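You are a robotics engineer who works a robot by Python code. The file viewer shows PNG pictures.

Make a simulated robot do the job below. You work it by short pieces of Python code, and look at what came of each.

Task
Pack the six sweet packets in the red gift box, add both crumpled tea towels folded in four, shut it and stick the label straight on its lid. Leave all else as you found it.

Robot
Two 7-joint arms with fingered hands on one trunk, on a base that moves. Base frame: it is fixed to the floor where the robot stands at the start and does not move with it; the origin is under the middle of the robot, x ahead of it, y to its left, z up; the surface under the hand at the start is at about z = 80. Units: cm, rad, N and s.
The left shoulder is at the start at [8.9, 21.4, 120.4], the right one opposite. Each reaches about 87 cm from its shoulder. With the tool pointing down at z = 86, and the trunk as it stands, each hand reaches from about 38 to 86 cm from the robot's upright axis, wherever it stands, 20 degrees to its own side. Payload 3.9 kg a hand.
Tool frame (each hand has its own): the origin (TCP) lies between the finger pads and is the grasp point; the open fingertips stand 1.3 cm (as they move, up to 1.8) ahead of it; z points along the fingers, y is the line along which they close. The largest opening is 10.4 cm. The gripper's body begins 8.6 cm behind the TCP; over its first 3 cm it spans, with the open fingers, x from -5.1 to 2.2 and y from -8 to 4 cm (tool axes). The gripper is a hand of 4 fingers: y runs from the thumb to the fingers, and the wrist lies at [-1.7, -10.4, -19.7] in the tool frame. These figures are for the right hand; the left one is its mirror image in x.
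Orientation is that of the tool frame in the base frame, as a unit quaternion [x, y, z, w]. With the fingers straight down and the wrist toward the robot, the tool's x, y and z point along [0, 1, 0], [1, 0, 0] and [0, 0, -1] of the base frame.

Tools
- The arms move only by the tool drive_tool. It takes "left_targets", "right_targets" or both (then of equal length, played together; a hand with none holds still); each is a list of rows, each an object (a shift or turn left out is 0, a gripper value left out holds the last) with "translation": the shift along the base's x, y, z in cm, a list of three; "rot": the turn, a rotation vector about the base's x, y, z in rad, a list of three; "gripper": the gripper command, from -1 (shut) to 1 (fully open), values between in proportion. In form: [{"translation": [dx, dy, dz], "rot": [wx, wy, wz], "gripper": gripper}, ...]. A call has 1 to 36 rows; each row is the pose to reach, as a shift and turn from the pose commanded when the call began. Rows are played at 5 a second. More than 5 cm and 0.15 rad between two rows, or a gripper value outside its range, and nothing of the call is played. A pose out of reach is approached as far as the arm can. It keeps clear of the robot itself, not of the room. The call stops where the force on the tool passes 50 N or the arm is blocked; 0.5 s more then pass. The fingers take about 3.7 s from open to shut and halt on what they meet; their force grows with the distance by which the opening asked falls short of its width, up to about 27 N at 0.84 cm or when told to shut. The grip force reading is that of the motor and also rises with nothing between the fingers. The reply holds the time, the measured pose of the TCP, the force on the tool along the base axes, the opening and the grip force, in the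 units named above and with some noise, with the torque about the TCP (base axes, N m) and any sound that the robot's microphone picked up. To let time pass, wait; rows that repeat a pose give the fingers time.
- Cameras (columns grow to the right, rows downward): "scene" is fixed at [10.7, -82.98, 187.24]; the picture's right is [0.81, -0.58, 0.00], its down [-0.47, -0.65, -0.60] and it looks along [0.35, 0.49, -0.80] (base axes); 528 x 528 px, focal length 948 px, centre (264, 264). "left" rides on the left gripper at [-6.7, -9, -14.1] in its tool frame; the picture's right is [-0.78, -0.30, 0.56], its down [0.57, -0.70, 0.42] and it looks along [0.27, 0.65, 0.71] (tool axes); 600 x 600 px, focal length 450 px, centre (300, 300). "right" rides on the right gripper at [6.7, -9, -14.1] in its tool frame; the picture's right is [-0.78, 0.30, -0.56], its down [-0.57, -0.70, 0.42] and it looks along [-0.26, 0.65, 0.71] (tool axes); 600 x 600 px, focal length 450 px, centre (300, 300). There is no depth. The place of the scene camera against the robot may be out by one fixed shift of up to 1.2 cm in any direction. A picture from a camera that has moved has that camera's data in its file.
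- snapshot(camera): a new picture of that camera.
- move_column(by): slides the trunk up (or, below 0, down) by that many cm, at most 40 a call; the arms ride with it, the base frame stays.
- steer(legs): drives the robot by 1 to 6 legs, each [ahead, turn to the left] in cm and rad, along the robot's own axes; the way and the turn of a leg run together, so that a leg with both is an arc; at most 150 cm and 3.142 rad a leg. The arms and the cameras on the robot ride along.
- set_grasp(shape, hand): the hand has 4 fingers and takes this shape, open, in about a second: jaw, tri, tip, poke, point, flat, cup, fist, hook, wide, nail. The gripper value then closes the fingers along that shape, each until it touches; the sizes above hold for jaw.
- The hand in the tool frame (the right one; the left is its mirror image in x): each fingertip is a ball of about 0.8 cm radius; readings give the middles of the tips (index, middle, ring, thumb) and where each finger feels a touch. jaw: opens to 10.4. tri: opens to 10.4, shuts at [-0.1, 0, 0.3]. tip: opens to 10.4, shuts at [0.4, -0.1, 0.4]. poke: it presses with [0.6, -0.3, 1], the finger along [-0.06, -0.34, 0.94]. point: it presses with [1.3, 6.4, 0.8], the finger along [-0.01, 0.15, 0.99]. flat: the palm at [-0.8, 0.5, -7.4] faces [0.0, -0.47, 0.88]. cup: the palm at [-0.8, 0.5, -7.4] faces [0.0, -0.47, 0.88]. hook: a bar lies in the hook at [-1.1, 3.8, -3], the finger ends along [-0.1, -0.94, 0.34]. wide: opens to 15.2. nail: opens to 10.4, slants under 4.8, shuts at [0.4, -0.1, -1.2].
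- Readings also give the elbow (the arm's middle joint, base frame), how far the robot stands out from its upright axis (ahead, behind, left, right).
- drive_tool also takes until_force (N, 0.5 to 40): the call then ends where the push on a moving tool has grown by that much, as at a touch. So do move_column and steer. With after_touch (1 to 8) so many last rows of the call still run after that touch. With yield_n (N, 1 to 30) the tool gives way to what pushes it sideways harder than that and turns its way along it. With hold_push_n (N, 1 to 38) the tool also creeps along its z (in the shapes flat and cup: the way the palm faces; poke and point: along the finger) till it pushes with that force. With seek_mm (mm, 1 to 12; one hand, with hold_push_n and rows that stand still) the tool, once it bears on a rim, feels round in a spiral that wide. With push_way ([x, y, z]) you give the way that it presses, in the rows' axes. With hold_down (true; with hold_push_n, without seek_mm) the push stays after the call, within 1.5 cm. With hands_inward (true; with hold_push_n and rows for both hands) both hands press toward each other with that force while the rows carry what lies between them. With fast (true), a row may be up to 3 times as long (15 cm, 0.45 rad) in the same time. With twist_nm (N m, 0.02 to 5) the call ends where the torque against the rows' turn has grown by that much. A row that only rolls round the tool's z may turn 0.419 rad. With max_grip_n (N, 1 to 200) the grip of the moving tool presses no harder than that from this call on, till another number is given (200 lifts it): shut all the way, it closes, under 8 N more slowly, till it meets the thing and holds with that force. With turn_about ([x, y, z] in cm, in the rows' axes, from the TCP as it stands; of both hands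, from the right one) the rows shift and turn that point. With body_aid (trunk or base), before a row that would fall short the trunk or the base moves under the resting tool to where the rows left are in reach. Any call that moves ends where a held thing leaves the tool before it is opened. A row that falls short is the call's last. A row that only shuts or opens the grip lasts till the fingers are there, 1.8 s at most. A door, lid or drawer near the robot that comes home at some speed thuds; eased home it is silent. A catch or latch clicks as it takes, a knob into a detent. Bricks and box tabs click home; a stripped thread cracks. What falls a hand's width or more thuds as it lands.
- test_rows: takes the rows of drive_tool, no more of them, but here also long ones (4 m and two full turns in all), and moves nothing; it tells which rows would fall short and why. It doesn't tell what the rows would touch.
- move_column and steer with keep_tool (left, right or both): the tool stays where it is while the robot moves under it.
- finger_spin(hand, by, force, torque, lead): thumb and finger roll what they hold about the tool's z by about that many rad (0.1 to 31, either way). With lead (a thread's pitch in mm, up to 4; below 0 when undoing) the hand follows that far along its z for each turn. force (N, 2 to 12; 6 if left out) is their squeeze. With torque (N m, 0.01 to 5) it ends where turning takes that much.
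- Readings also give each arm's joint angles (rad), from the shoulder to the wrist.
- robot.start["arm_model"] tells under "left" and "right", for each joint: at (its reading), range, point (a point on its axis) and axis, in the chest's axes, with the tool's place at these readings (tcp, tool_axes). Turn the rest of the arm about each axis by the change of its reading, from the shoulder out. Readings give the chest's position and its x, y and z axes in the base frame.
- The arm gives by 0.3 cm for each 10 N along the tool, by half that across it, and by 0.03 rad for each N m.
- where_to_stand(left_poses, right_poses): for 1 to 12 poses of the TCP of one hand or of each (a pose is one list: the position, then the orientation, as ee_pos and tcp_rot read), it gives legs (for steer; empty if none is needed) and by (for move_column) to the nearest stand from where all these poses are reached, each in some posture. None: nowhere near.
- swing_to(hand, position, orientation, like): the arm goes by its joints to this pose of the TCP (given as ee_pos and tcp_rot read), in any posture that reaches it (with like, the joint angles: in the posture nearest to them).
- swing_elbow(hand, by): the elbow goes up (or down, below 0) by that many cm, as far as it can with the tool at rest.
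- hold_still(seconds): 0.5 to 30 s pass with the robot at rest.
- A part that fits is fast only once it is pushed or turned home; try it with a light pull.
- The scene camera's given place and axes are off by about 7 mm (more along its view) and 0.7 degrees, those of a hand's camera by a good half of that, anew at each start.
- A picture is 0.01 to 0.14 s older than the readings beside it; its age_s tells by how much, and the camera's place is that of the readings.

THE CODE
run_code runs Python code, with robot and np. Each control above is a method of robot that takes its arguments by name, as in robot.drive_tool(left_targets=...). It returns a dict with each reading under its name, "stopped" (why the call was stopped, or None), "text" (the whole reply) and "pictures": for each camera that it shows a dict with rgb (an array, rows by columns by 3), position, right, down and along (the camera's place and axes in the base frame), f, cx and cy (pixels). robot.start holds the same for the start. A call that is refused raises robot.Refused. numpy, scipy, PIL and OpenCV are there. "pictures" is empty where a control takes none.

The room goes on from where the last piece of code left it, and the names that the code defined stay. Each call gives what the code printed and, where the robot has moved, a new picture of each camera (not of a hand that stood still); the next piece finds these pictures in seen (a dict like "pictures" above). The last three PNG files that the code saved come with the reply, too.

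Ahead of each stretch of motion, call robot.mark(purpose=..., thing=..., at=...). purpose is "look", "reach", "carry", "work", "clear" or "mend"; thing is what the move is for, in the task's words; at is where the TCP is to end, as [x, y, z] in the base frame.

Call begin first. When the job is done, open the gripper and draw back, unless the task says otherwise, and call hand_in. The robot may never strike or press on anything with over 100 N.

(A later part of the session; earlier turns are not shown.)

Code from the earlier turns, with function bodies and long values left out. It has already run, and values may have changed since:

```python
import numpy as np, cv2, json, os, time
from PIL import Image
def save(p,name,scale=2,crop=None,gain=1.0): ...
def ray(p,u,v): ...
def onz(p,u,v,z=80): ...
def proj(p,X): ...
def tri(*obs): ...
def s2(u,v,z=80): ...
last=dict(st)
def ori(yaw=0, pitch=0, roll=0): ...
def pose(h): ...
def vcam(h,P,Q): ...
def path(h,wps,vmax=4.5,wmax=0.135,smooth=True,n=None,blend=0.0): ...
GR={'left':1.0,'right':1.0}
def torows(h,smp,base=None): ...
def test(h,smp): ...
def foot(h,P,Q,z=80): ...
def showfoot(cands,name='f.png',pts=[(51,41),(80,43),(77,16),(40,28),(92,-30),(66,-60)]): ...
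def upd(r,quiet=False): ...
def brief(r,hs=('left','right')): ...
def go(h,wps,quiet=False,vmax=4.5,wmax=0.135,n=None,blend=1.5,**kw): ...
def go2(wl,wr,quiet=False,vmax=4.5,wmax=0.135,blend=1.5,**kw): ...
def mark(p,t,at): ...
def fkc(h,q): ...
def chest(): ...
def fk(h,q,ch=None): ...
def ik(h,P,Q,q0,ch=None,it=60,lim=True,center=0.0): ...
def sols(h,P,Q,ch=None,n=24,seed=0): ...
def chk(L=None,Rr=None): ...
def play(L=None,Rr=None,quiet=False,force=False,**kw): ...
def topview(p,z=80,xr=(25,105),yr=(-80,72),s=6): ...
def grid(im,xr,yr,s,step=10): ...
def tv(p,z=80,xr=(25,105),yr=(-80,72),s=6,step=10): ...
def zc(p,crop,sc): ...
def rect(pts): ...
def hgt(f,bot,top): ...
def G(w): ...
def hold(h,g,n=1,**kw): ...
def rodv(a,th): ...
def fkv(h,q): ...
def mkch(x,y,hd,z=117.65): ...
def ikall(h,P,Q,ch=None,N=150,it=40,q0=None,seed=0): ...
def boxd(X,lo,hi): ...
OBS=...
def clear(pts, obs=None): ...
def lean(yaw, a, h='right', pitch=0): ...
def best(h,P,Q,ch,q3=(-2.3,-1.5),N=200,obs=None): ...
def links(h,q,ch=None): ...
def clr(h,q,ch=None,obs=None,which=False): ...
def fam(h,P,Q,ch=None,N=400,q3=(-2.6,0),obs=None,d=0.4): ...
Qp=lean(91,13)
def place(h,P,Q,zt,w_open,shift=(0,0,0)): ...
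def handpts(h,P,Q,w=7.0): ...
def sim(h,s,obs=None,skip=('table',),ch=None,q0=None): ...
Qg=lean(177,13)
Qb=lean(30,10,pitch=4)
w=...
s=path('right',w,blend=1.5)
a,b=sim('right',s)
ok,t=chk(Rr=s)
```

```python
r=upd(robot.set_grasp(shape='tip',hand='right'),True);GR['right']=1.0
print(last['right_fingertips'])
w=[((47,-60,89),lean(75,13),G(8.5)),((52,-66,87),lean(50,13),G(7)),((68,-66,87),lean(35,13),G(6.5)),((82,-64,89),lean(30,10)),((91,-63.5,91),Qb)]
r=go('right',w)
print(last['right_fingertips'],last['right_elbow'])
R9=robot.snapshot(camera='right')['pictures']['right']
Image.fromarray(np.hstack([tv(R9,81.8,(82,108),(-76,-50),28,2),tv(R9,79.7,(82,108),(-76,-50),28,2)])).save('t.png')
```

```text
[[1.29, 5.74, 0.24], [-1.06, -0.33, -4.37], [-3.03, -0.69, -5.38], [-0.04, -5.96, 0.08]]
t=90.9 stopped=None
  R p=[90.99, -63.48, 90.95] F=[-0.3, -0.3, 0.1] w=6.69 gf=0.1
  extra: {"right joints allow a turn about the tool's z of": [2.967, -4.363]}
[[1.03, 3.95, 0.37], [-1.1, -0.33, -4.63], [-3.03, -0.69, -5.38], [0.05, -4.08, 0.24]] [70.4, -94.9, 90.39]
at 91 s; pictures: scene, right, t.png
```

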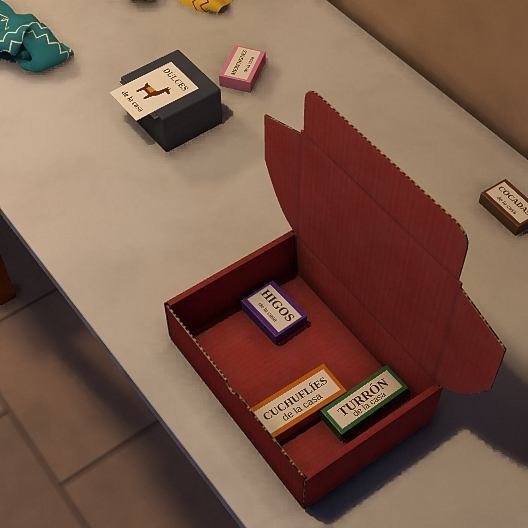

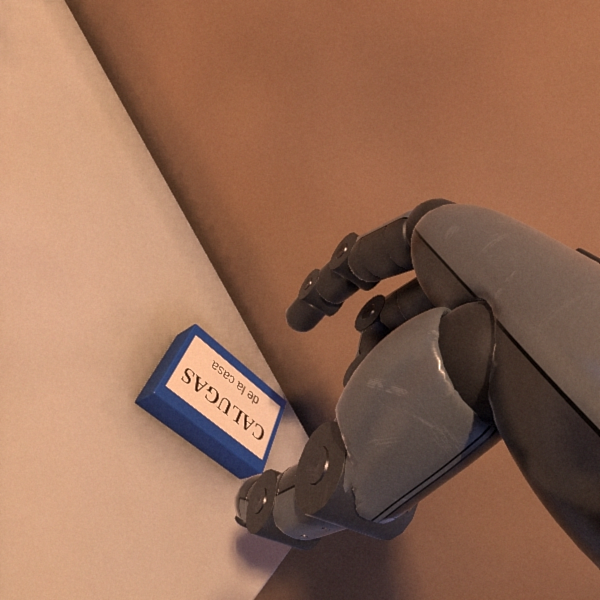

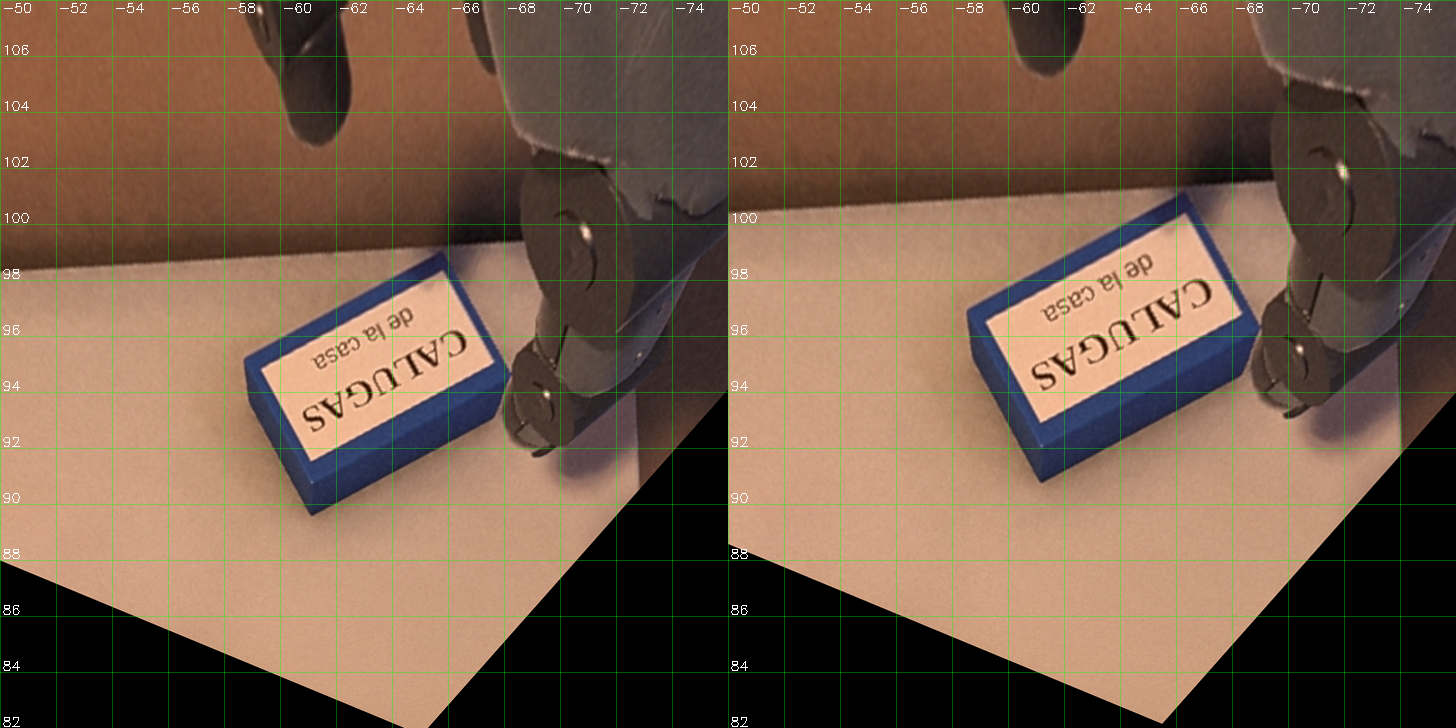

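```python
Qb=lean(28.5,10,pitch=4)
r=go('right',[((95.0,-63.8,85),Qb,G(6.4)),((95.3,-63.7,83.5),Qb,G(6.4))],vmax=3,blend=0.5)
r=go('right',[((95.4,-63.7,81.3),Qb,G(6.4))],vmax=0.8,until_force=3)
r=hold('right',-1,1,max_grip_n=10)
print(last.get('right_touch'),last['right_fingertips'])
```

```text
t=92.2 stopped=None
  R p=[95.32, -63.71, 83.45] F=[-0.2, 0.0, 0.2] w=6.53 gf=0.0
  extra: {"right joints allow a turn about the tool's z of": [2.793, -4.189]}
t=94.2 stopped=None
  R p=[95.42, -63.75, 81.4] F=[-0.5, -0.1, 0.4] w=6.59 gf=0.1
  extra: {"right joints allow a turn about the tool's z of": [2.618, -4.189]}
t=96.3 stopped=None
  R p=[95.43, -63.76, 81.37] F=[-0.4, -0.4, 0.2] w=5.06 gf=10.1
  extra: {'left_mean force': [0.03, 0.25, -0.1], 'right_mean force': [-0.41, -0.21, 0.16], 'right_touch': [[0.96, 2.94, 0.37], None, None, [-0.01, -2.51, 0.24]], "right joints allow a turn about the tool's z of": [2.618, -4.189]}
[[0.96, 2.94, 0.37], None, None, [-0.01, -2.51, 0.24]] [[1.05, 3.5, 0.41], [-1.14, -0.35, -5.14], [-2.96, -0.73, -6.0], [-0.13, -3.08, 0.31]]
at 96 s; pictures: scene, right
```

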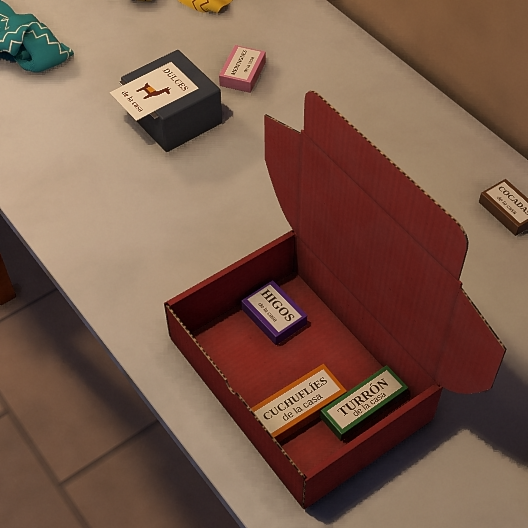

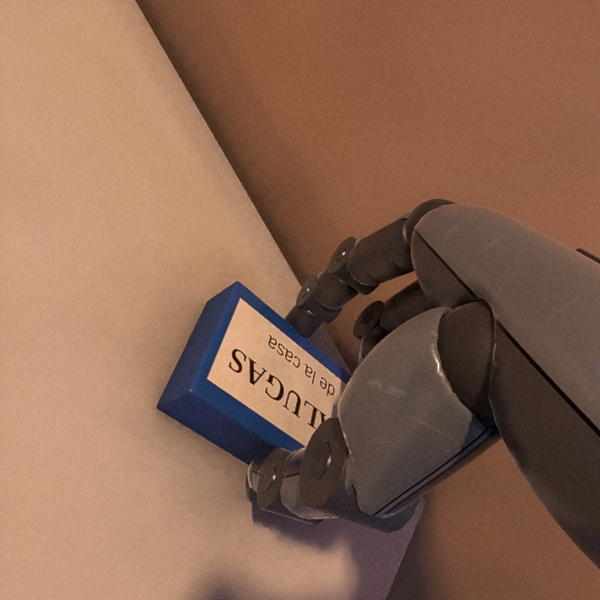

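```python
mark('carry','blue sweet packet',(44.3,-32.5,81.6))
Qp2=lean(91,10,pitch=4)
w=[((94.5,-64,84),Qb),((82,-64.5,86),Qb),((68,-66,86.5),lean(35,10,pitch=4)),((52,-66,87.5),lean(50,10,pitch=4)),((46,-59,91),lean(72,10,pitch=4)),((44.5,-45,91.5),lean(88,10,pitch=4)),((44.5,-36,91.5),Qp2)]
s=path('right',w,blend=1.5,vmax=3.8);a,b=sim('right',s);ok,t=chk(Rr=s);print(t)
if ok and a>2 and b>1.2:
    r=play(Rr=s)
    R8=robot.snapshot(camera='right')['pictures']['right']
    Image.fromarray(np.hstack([tv(R8,82.0,(32,64),(-54,-16),20,2),tv(R8,92.0,(32,64),(-54,-16),20,2)])).save('t.png')
    s=path('right',[((44.5,-32.5,88),Qp2),((44.5,-32.5,81.6),Qp2)]);sim('right',s,skip=('table','box'))
```

```text
sim: n=22 ikfail=0 arm 7.9 (flaps3 row 4) hand 1.3 (wall row 0) qend=[ 0.69 -0.09 -0.3   1.35 -0.29 -1.42  0.43]
every row is in reach
right fingertips at the last pose, as now bent (base frame): [[43.5, -32.5, 91.1], [44.7, -36.6, 96.8], [46.4, -37.1, 97.8], [44.7, -39.0, 91.0]]
t=101.2 stopped=None
  R p=[44.47, -35.99, 91.55] F=[0.2, -0.6, -0.5] w=4.99 gf=10.1
  extra: {'right_touch': [[0.98, 2.96, 0.27], None, None, [-0.05, -2.53, 0.26]], "right joints allow a turn about the tool's z of": [1.396, -1.745]}
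sim: n=4 ikfail=0 arm 4.5 (box4 row 3) hand 10.7 (lid row 1) qend=[ 0.79  0.15 -0.66  1.06 -0.01 -1.15  0.76]
at 101 s; pictures: scene, right, t.png
```

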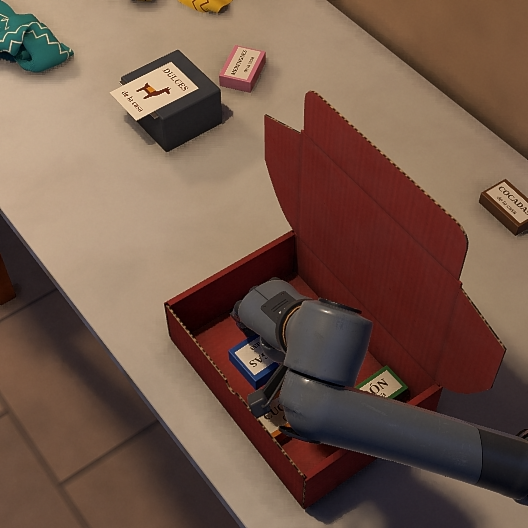

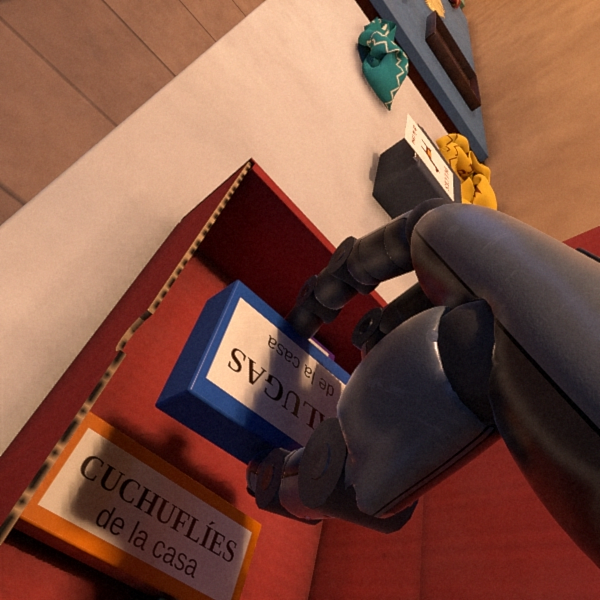

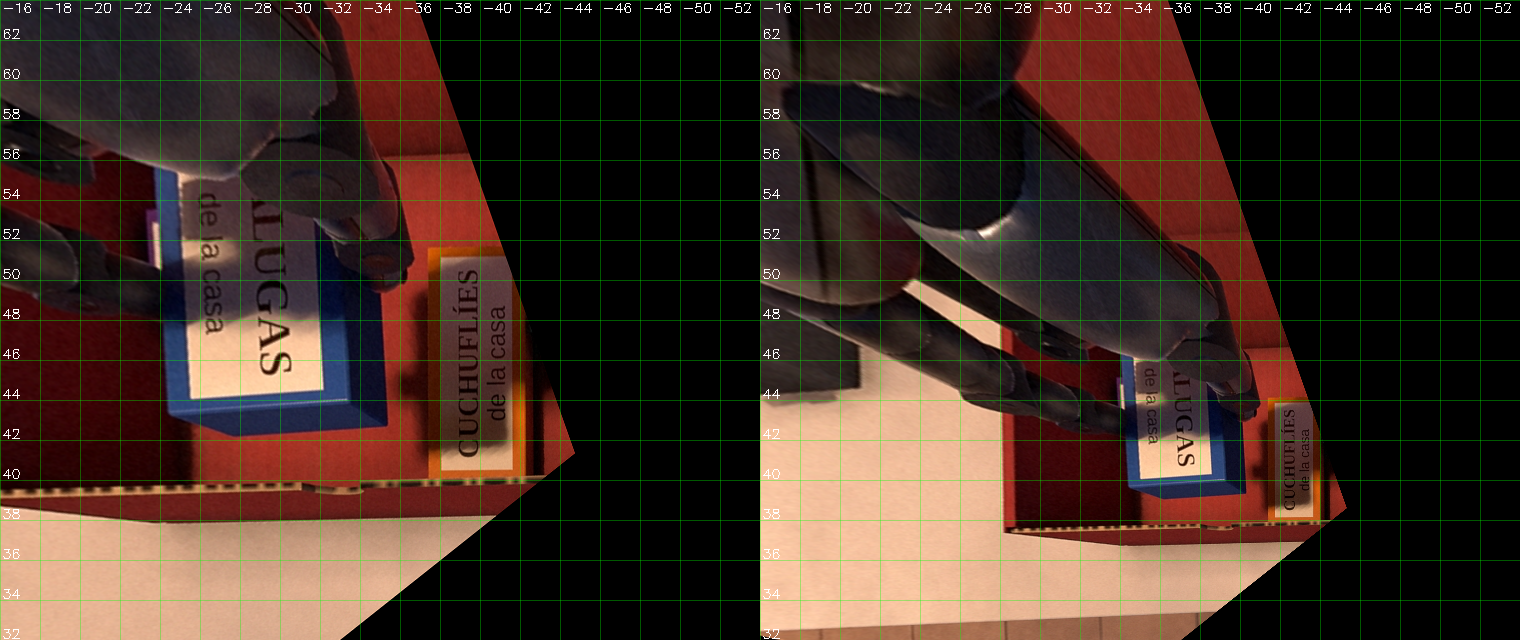

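```python
Qp2=lean(88,10,pitch=4)
r=go('right',[((45.2,-32.8,88.5),Qp2),((45.2,-32.6,82.7),Qp2)],blend=1,vmax=3.5)
place('right',(45.2,-32.6),Qp2,81.6,6.0,(0,0.3,0))
mark('reach','brown sweet packet',(92.3,-31,81.3))
Qc=lean(92,14)
w=[((45.3,-32.3,85),Qp2),((45.5,-34,91),Qp2),((46,-58,91),lean(70,12),G(8)),((52,-66,87.5),lean(55,13),G(8)),((68,-66,87.5),lean(55,13),G(9)),((82,-56,89),lean(75,14),1.0),((89,-39,91),Qc,1.0)]
s=path('right',w,blend=1.5,vmax=4.3);a,b=sim('right',s[3:]);ok,t=chk(Rr=s);print(len(s),t)
print(test('right',s+path('right',[((92.3,-31,81.3),Qc)])[-1:]))
```

```text
t=102.3 stopped=None
  R p=[45.09, -32.57, 82.97] F=[-0.4, 0.2, 4.2] w=4.99 gf=9.8
  extra: {'right_touch': [[0.98, 2.82, 0.4], None, None, [-0.08, -2.57, 0.27]], "right joints allow a turn about the tool's z of": [0.873, -1.396]}
t=103.2 stopped=stopped in row 2 (right hand): the force on the tool changed by as much as was asked; the commanded pose now lies on the row's line, as far along as the tool got
  R p=[45.05, -32.55, 82.99] F=[-0.3, -0.1, 1.5] w=4.99 gf=10.1
  extra: {'right_touch': [[1.04, 2.88, 0.44], None, None, [0.0, -2.46, 0.32]], "right joints allow a turn about the tool's z of": [0.873, -1.396], 'stopped in row 2 (right hand)': "the force on the tool changed by as much as was asked; the commanded pose now lies on the row's line, as far along as the tool got"}
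t=104.2 stopped=None
  R p=[45.26, -32.32, 83.0] F=[-0.2, 0.1, 0.1] w=5.86 gf=0.0
  extra: {"right joints allow a turn about the tool's z of": [0.873, -1.396]}
sim: n=21 ikfail=6 arm 7.2 (flaps1 row 0) hand 1.9 (box row 3) qend=[ 0.46  0.91 -0.16  1.42  0.68 -1.15  0.03]
24 every row is in reach
right fingertips at the last pose, as now bent (base frame): [[87.9, -35.2, 90.4], [88.6, -39.2, 96.8], [90.3, -39.3, 97.9], [89.2, -42.6, 90.7]]
every row is in reach
right fingertips at the last pose, as now bent (base frame): [[91.2, -27.2, 80.7], [91.9, -31.2, 87.1], [93.6, -31.3, 88.2], [92.5, -34.6, 81.0]]
at 104 s; pictures: scene, right
```

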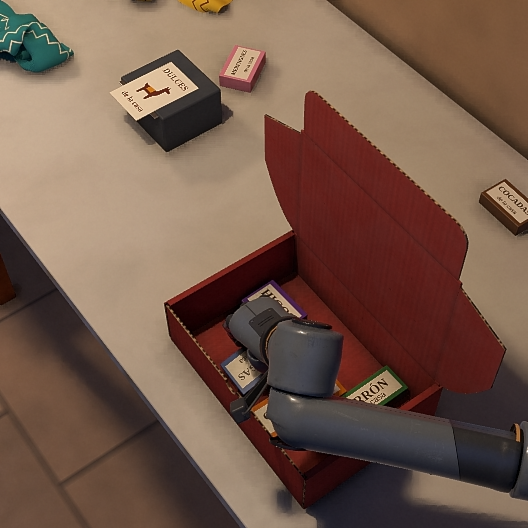

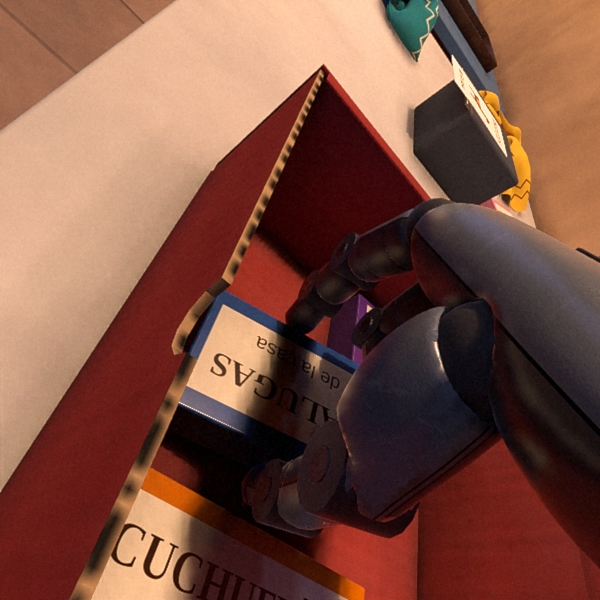

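```python
a,b=sim('right',s,skip=('table','box'))
r=play(Rr=s)
print(last['right_joint angles'],last['right_elbow'])
R9=robot.snapshot(camera='right')['pictures']['right']
Image.fromarray(np.hstack([tv(R9,81.7,(80,106),(-44,-18),28,2),tv(R9,79.7,(80,106),(-44,-18),28,2)])).save('t.png')
save(robot.snapshot(camera='scene')['pictures']['scene'],'s.png',3,(150,215,460,520),1.6)
```

```text
sim: n=24 ikfail=6 arm 4.1 (flaps1 row 0) hand 2.4 (flaps row 11) qend=[ 0.46  0.91 -0.16  1.42  0.68 -1.15  0.03]
t=110.1 stopped=None
  R p=[88.89, -38.87, 90.91] F=[-0.6, 0.0, -0.2] w=9.63 gf=0.1
  extra: {"right joints allow a turn about the tool's z of": [2.094, -1.047]}
[0.489, 0.651, 0.096, 1.382, 0.442, -1.269, -0.164] [76.81, -81.4, 99.39]
at 111 s; pictures: scene, right, t.png, s.png
```

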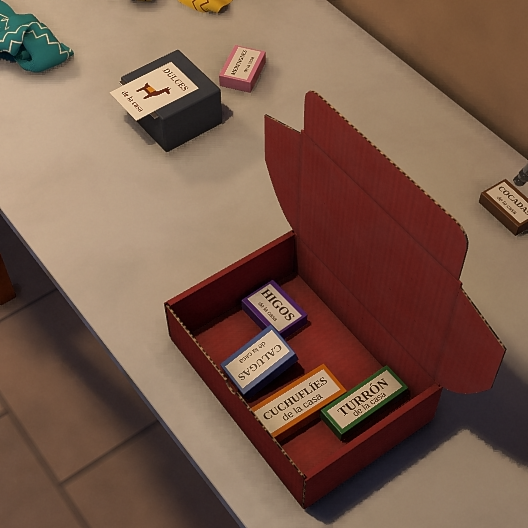

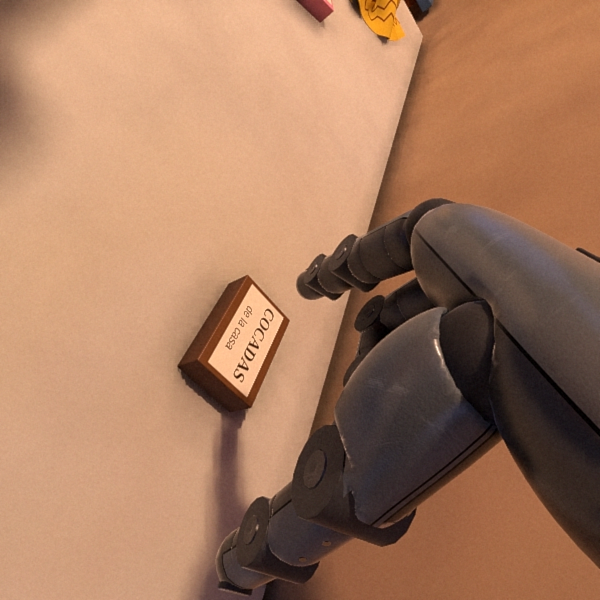

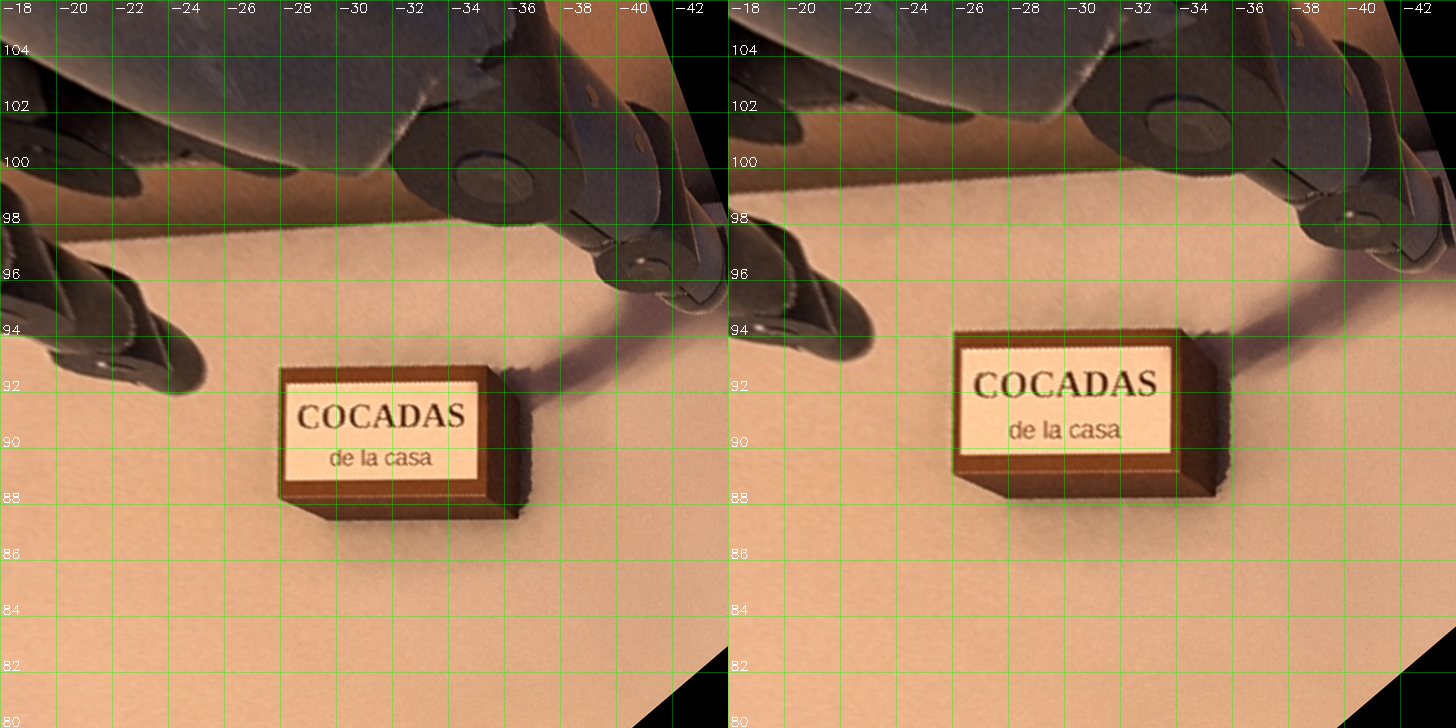

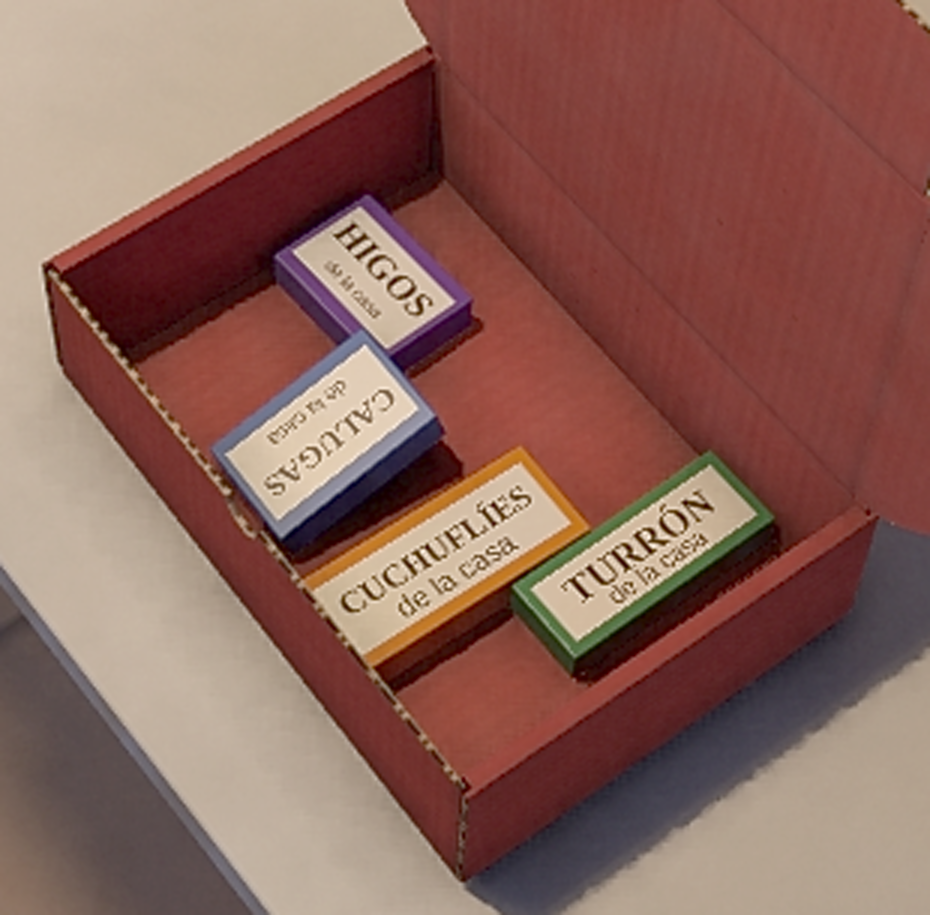

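```python
Qc=lean(90.5,14)
r=go('right',[((91.2,-31.2,85.5),Qc,1.0),((91.2,-31.1,81.35),Qc,1.0)],vmax=3.5,blend=1)
r=hold('right',-1,1,max_grip_n=10)
print(last.get('right_touch'),last['right_fingertips'])
```

```text
t=115.0 stopped=None
  R p=[91.19, -31.19, 81.4] F=[-0.2, -0.4, 0.5] w=9.63 gf=0.1
  extra: {"right joints allow a turn about the tool's z of": [0.873, 0.0]}
t=116.6 stopped=None
  R p=[91.18, -31.17, 81.35] F=[-0.1, -0.5, 0.2] w=7.78 gf=9.8
  extra: {'left_mean force': [-0.05, 0.15, -0.04], 'right_mean force': [-0.38, -0.51, 0.21], 'right_touch': [[1.09, 4.26, 0.47], None, None, [-0.11, -3.71, 0.25]], "right joints allow a turn about the tool's z of": [0.873, 0.0]}
[[1.09, 4.26, 0.47], None, None, [-0.11, -3.71, 0.25]] [[1.05, 4.69, 0.52], [-1.14, -0.32, -5.07], [-2.96, -0.74, -5.9], [-0.16, -4.43, 0.24]]
at 117 s; pictures: scene, right
```

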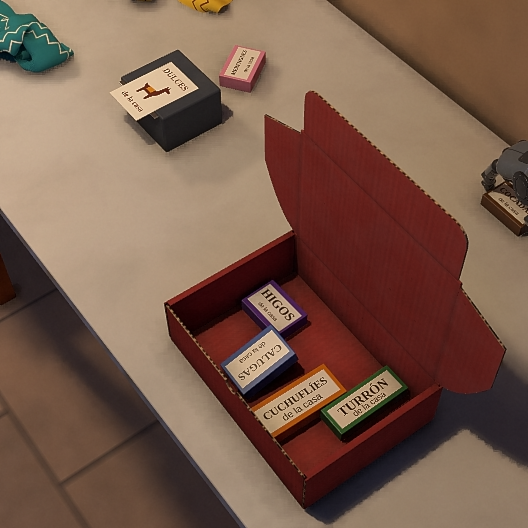

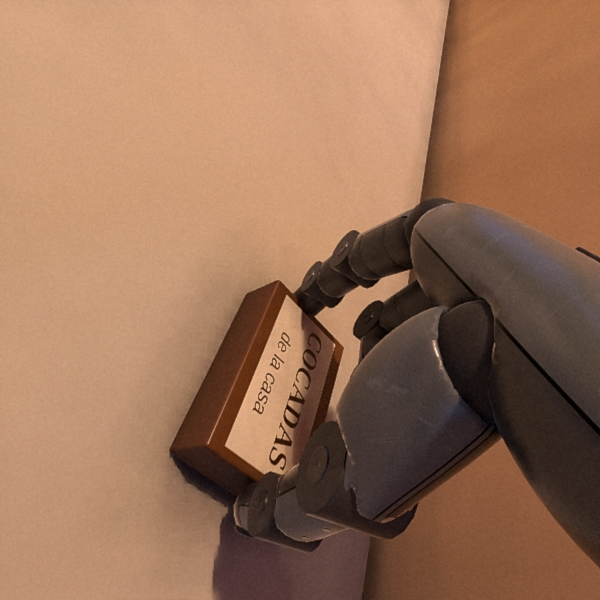

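```python
mark('carry','brown sweet packet',(55.8,-35.3,81.6))
w=[((91,-32,85),Qc),((82,-50,93),lean(125,14)),((70,-66.5,97),lean(170,14))]
s=path('right',w,blend=1.5,vmax=4.0);a,b=sim('right',s);ok,t=chk(Rr=s);print(len(s),t)
if ok and a>2 and b>1.5:
    r=play(Rr=s)
    print(last['right_joint angles'],last['right_elbow'],last['stands out'],last['left_elbow'])
```

```text
sim: n=14 ikfail=0 arm 7.7 (wall4 row 0) hand 6.1 (wall row 0) qend=[-0.14  0.61  0.52  2.45  1.49 -1.85 -0.95]
14 every row is in reach
right fingertips at the last pose, as now bent (base frame): [[65.3, -66.6, 96.3], [70.4, -66.7, 102.3], [71.0, -65.2, 103.5], [74.4, -67.1, 96.8]]
t=119.9 stopped=None
  R p=[70.06, -66.5, 97.05] F=[-0.3, -0.2, -0.7] w=7.71 gf=9.9
  extra: {'right_touch': [[1.09, 4.2, 0.39], None, None, [-0.04, -3.68, 0.28]], "right joints allow a turn about the tool's z of": [0.175, -2.443]}
[-0.248, 0.798, 0.522, 2.442, 1.588, -1.67, -0.951] [82.3, -101.79, 98.79] [51.0, 24.0, 57.0, 52.0] [-11.0, -92.62, 128.11]
at 120 s; pictures: scene, right
```

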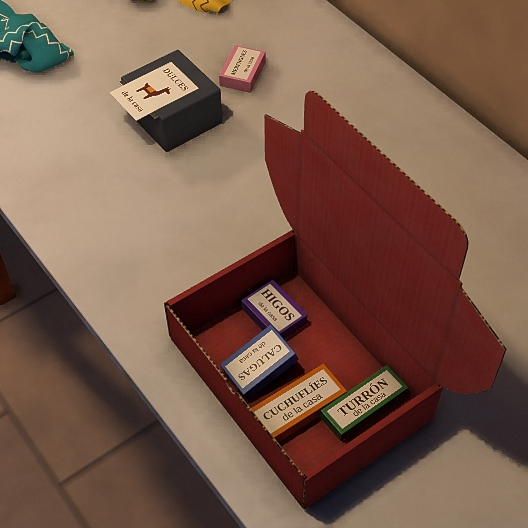

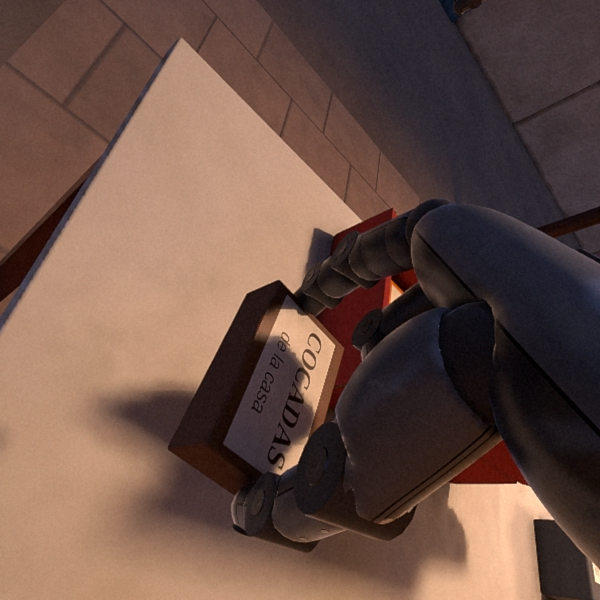

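```python
def simlegs(legs,p=None):
    c,A=chest();x,y,th=p or (c[0],c[1],np.arctan2(A[1,0],A[0,0]));out=[]
    for d,a in legs:
        for k in range(40):
            x+=d/40*np.cos(th+a/80);y+=d/40*np.sin(th+a/80);th+=a/40;out.append((x,y,th))
        print('  -> %.1f %.1f %.0f'%(x,y,np.degrees(th)))
    out=np.array(out)
    for leg in [(38,-72),(36,59.5)]:
        d=np.array(leg)-out[:,:2];u=np.abs(d[:,0]*np.cos(out[:,2])+d[:,1]*np.sin(out[:,2]));v=np.abs(-d[:,0]*np.sin(out[:,2])+d[:,1]*np.cos(out[:,2]))
        print('  leg clearance',np.hypot(np.maximum(u-24.5,0),np.maximum(v-24.5,0)).min()-2.8)
    return out
legs=[[-20,1.05],[38,0],[31.4,-1.05],[85,0],[6.0*1.835,-1.835]]
o=simlegs(legs)
r=upd(robot.steer(legs=legs))
print(last['robot x, y, heading'],last['chest position'])
```

```text
-> 48.0 -121.4 150
  -> 14.9 -102.7 150
  -> -0.2 -76.8 90
  -> -0.6 8.2 90
  -> 6.9 14.0 -15
  leg clearance 6.124571180254589
  leg clearance 17.81033903026018
t=136.4 stopped=None
  L p=[52.18, 24.87, 99.92] F=[0.1, -0.1, 0.1] w=7.97 gf=0.0
  R p=[32.39, -25.6, 97.02] F=[-0.4, 0.3, -0.2] w=7.68 gf=10.4
  extra: {'right_touch': [[1.15, 4.23, 0.39], None, None, [-0.06, -3.7, 0.3]]}
[4.07, 15.31, -0.269] [3.94, 15.3, 117.7]
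at 136 s; pictures: scene, right, left
```

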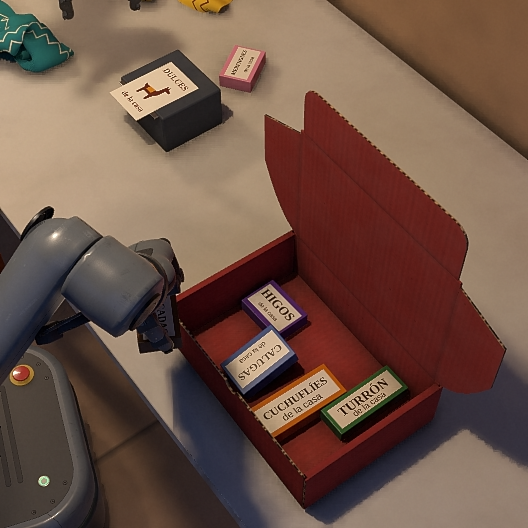

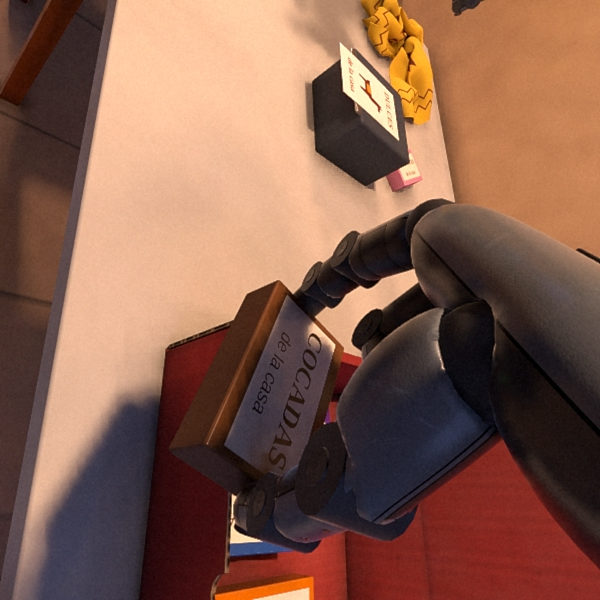

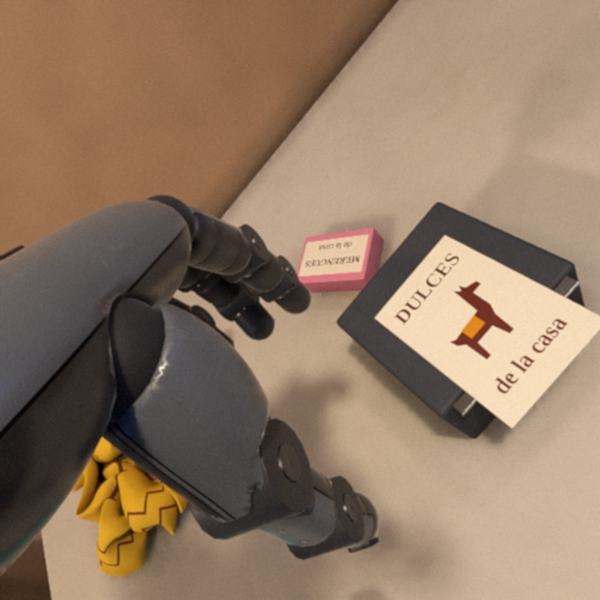

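```python
La,Ra,Sa=seen['left'],seen['right'],seen['scene']
Image.fromarray(np.hstack([tv(La,81.8,(50,90),(0,30),22,2),tv(La,86.6,(50,90),(0,30),22,2)])).save('t.png')
Image.fromarray(np.hstack([tv(Ra,79.7,(26,66),(-42,-12),22,2),tv(Ra,87.6,(26,66),(-42,-12),22,2)])).save('t2.png')
save(La,'l.png',4,(280,180,600,460),1.3)
print(onz(Ra,112,0,79.7),onz(Ra,15,598,79.7),'box front bottom',onz(Ra,161,400,79.7),onz(Ra,141,598,79.7),'front-left top',onz(Ra,166,348,87.6))
```

```text
[26.79 10.13 79.7 ] [ 29.23 -34.25  79.7 ] box front bottom [ 36.12 -23.17  79.7 ] [ 36.39 -35.17  79.7 ] front-left top [ 31.55 -22.05  87.6 ]
at 136 s; pictures: t.png, t2.png, l.png
```

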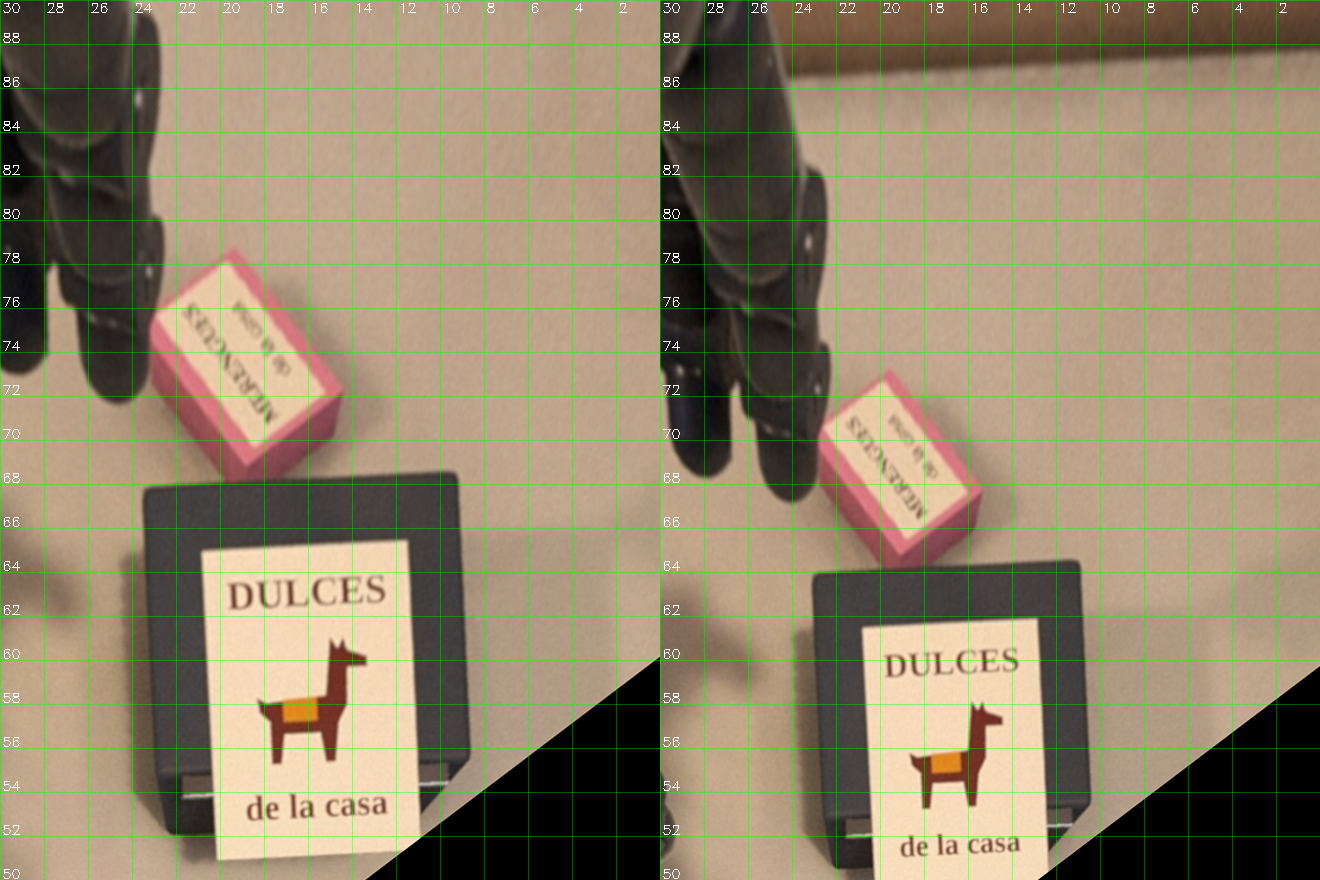

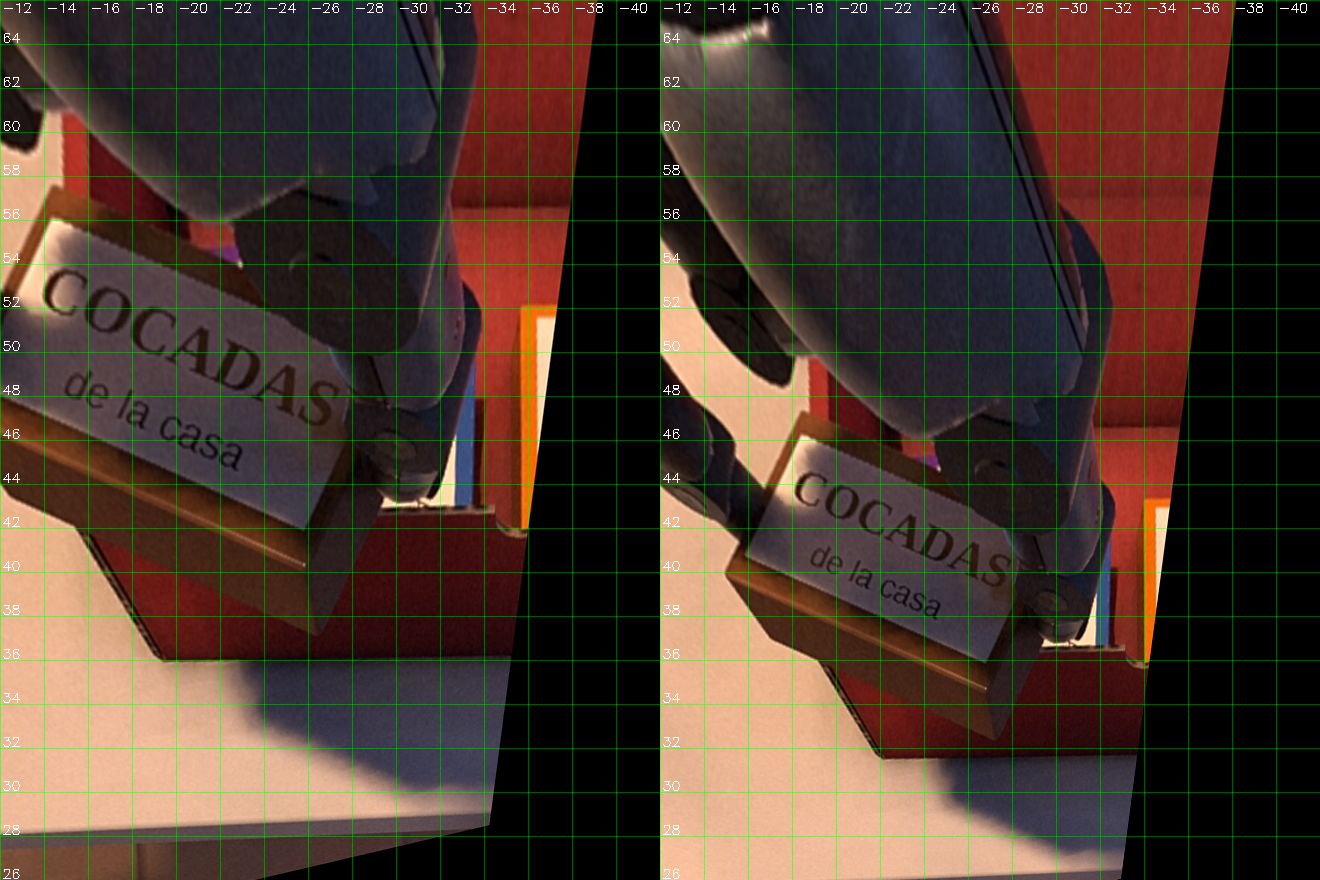

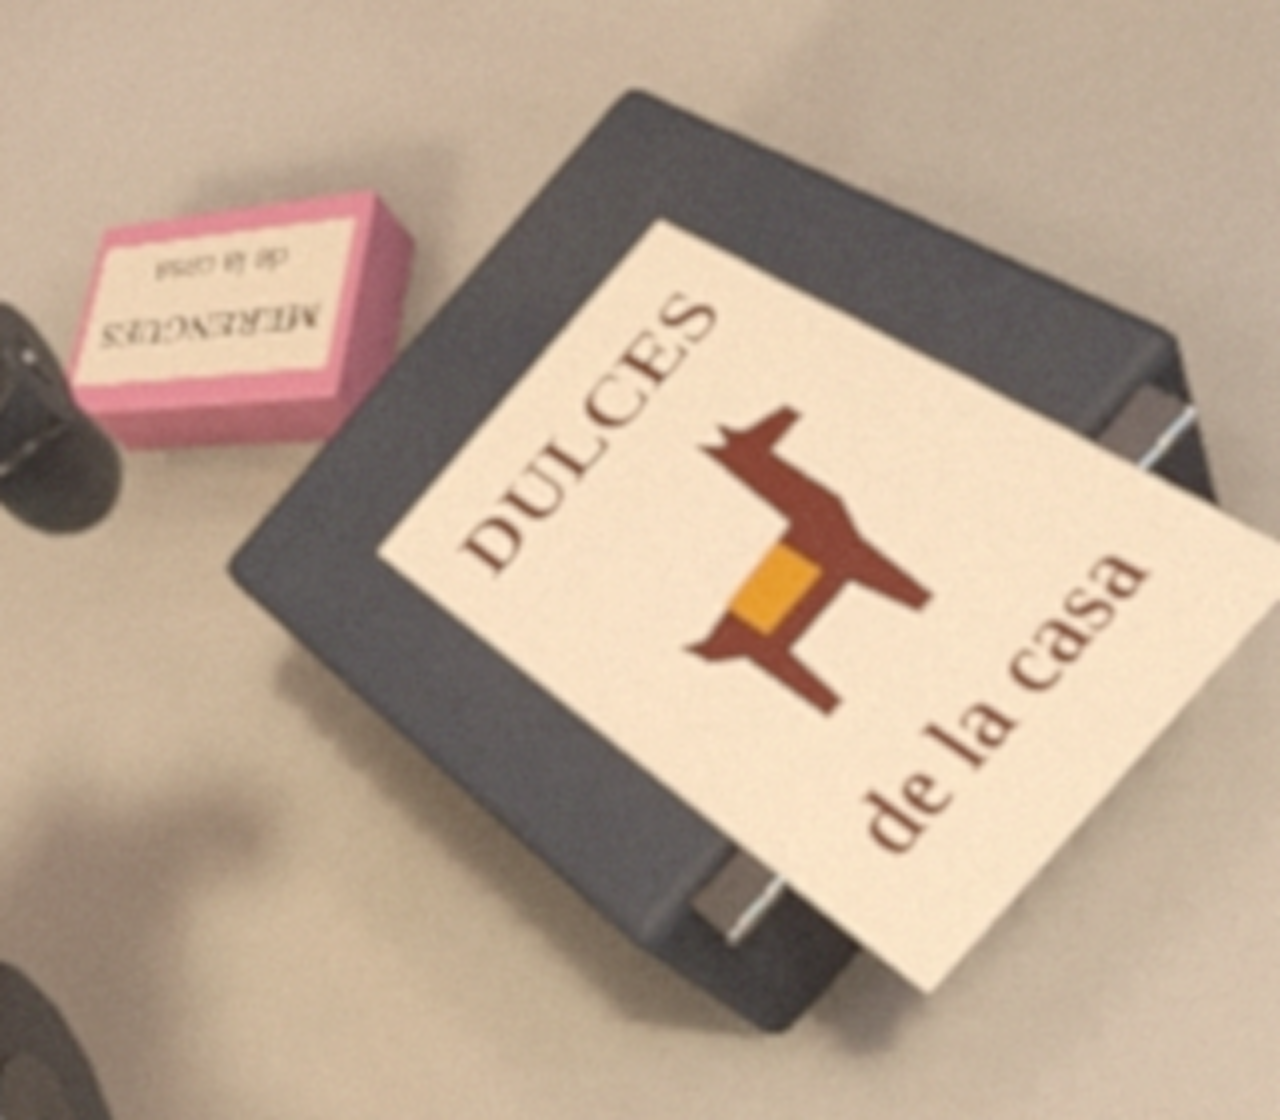

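```python
OBS0=dict(OBS)
def shiftobs(dx,dy):
    for k,(lo,hi) in OBS0.items(): OBS[k]=(np.array(lo)+[dx,dy,0],np.array(hi)+[dx,dy,0])
shiftobs(-3.2,0.5)
OBS['holder']=((49.5,10,80),(64.8,23.2,87))
Qc=lean(90,14)
wr=[((42,-32,94),lean(80,14)),((49.5,-36,91.5),Qc)]
wl=[((66,22,96),ori(-40)),((73.4,18.7,91),ori(-54),G(7.6))]
sr=path('right',wr,blend=1.5);sl=path('left',wl,blend=1.5)
sim('right',sr);sim('left',sl)
print(chk(sl,sr)[1])
print(test('left',path('left',wl+[((73.4,18.7,81.4),ori(-54))])))
print(test('right',path('right',wr+[((52.3,-35,90),Qc),((52.3,-35,81.6),Qc)])))
sim('right',path('right',wr+[((52.3,-35,90),Qc),((52.3,-35,81.6),Qc)]),skip=('table','box'))
print('left pink');fam('left',(73.4,18.7,81.4),ori(-54),q3=(-2.3,1))
print('left place');fam('left',(42,-25.5,81.8),ori(0),q3=(-2.3,1))
```

```text
sim: n=6 ikfail=0 arm 4.4 (lid4 row 5) hand 2.3 (box row 5) qend=[ 0.54  0.89 -0.06  1.39  1.59 -1.79 -1.66]
sim: n=7 ikfail=3 arm 20.1 (holder4 row 3) hand 5.5 (holder row 5) qend=[ 1.33  1.51 -1.46  1.78 -1.52  0.67 -2.98]
left hand would fall short: row 5, 6, 7 (row 5: joint 7 at its end (1 is at the shoulder); short by 3.3 cm and 0.087 rad; another posture of the arm reaches the last pose; with body_aid the robot looks for a place from which the rows are in reach)
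left fingertips at the last pose, as now bent (base frame): [[75.3, 14.1, 90.6], [77.1, 15.4, 90.6], [79.0, 16.7, 91.0], [70.5, 22.6, 90.7]]
right fingertips at the last pose, as now bent (base frame): [[48.6, -31.3, 90.8], [49.2, -36.2, 97.3], [50.9, -36.5, 98.5], [49.6, -40.4, 91.2]]
left hand would fall short: row 5, 6, 7, 8, 9 (row 5: joint 7 at its end (1 is at the shoulder); short by 4.3 cm and 0.122 rad; another posture of the arm reaches the last pose; with body_aid the robot looks for a place from which the rows are in reach)
left fingertips at the last pose, as now bent (base frame): [[75.3, 14.1, 81.0], [77.1, 15.4, 81.0], [79.0, 16.7, 81.4], [70.5, 22.6, 81.1]]
every row is in reach
right fingertips at the last pose, as now bent (base frame): [[51.4, -30.3, 80.9], [52.0, -35.2, 87.4], [53.7, -35.5, 88.6], [52.4, -39.4, 81.3]]
sim: n=9 ikfail=0 arm 1.6 (lid4 row 8) hand -0.1 (lid row 6) qend=[ 0.59  0.76 -0.19  1.15  1.48 -1.64 -1.84]
left pink
   [ 1.69  0.9  -2.24  1.44  2.5  -0.18 -0.51] m0.32 c7.3 holder4 [ 46.24  40.05 125.3 ]
   [ 1.58  0.99 -2.1   1.51  1.97 -0.21 -0.11] m0.47 c7.3 holder4 [ 45.72  43.13 123.25]
   [ 1.28  1.09 -1.69  1.54  1.58 -0.39  0.05] m0.87 c7.3 holder4 [ 44.28  47.17 118.09]
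   [ 0.94  1.05 -1.2   1.53  1.36 -0.63 -0.  ] m0.98 c7.3 holder4 [ 42.17  49.02 111.48]
   [ 0.68  0.88 -0.78  1.5   1.17 -0.87 -0.11] m1.01 c7.3 holder4 [ 39.8   48.06 104.85]
   [ 0.52  0.57 -0.36  1.46  0.89 -1.14 -0.3 ] m0.87 c7.3 holder4 [36.91 43.02 97.97]
   [ 0.52  0.18  0.04  1.41  0.54 -1.36 -0.57] m0.58 c6.8 holder1 [34.69 33.86 94.5 ]
   [ 0.66 -0.15  0.47  1.34  0.16 -1.46 -0.86] m0.25 c5.7 holder1 [34.27 24.76 96.27]
   [ 0.92 -0.33  0.95  1.29 -0.18 -1.45 -1.12] m0.07 c7.3 holder4 [ 35.26  18.71 100.95]
   [ 1.48  1.02 -2.18  1.29 -0.16  0.27  1.95] m0.39 c7.3 holder4 [ 45.39  44.65 120.81]
   [ 1.32  1.05 -1.9   1.21 -0.62  0.38  2.25] m0.67 c7.3 holder4 [ 44.71  46.28 117.97]
   [ 1.06  1.04 -1.42  1.15 -1.12  0.56  2.49] m0.52 c7.3 holder4 [ 43.34  47.81 113.27]
   [ 0.85  0.96 -1.02  1.12 -1.44  0.72  2.55] m0.45 c7.3 holder4 [ 41.87  48.01 108.91]
   [ 0.67  0.81 -0.59  1.12 -1.78  0.91  2.54] m0.46 c7.3 holder4 [ 39.94  46.65 103.76]
   [ 0.55  0.54 -0.14  1.13 -2.16  1.14  2.44] m0.56 c7.3 holder4 [37.56 42.51 98.4 ]
   [ 0.58  0.01  0.58  1.24 -2.83  1.42  2.09] m0.03 c5.8 holder1 [34.63 30.08 94.87]
left place
   none
at 136 s; pictures: scene
```

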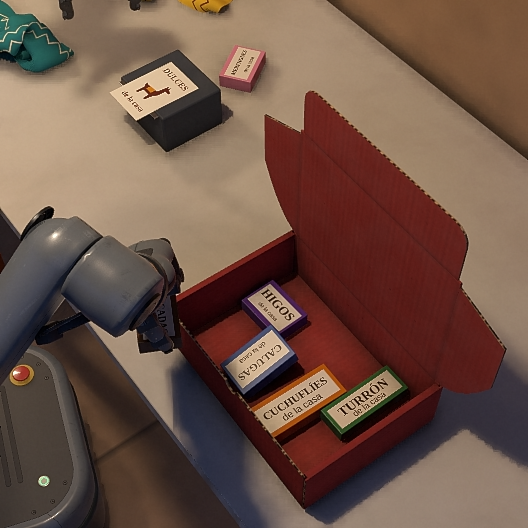

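```python
mark('carry','brown sweet packet',(52.2,-34.8,81.6))
r=go('right',[((42,-33,93),lean(80,14)),((48.5,-38,91),Qc)])
Rb=robot.snapshot(camera='right')['pictures']['right']
Image.fromarray(np.hstack([tv(Rb,82.0,(34,60),(-50,-20),25,2),tv(Rb,80.1,(34,60),(-50,-20),25,2)])).save('t.png')
f=zc(Sa,(0,0),1)
Image.fromarray(tv(Sa,82.3,(36,64),(-52,-18),25,2)).save('t2.png')
```

```text
t=138.2 stopped=None
  R p=[48.48, -37.99, 91.0] F=[-0.4, 0.1, -0.4] w=7.68 gf=9.5
  extra: {'right_touch': [[1.13, 4.22, 0.37], None, None, [-0.05, -3.66, 0.37]], "right joints allow a turn about the tool's z of": [5.585, -1.571]}
at 138 s; pictures: scene, right, t.png, t2.png
```

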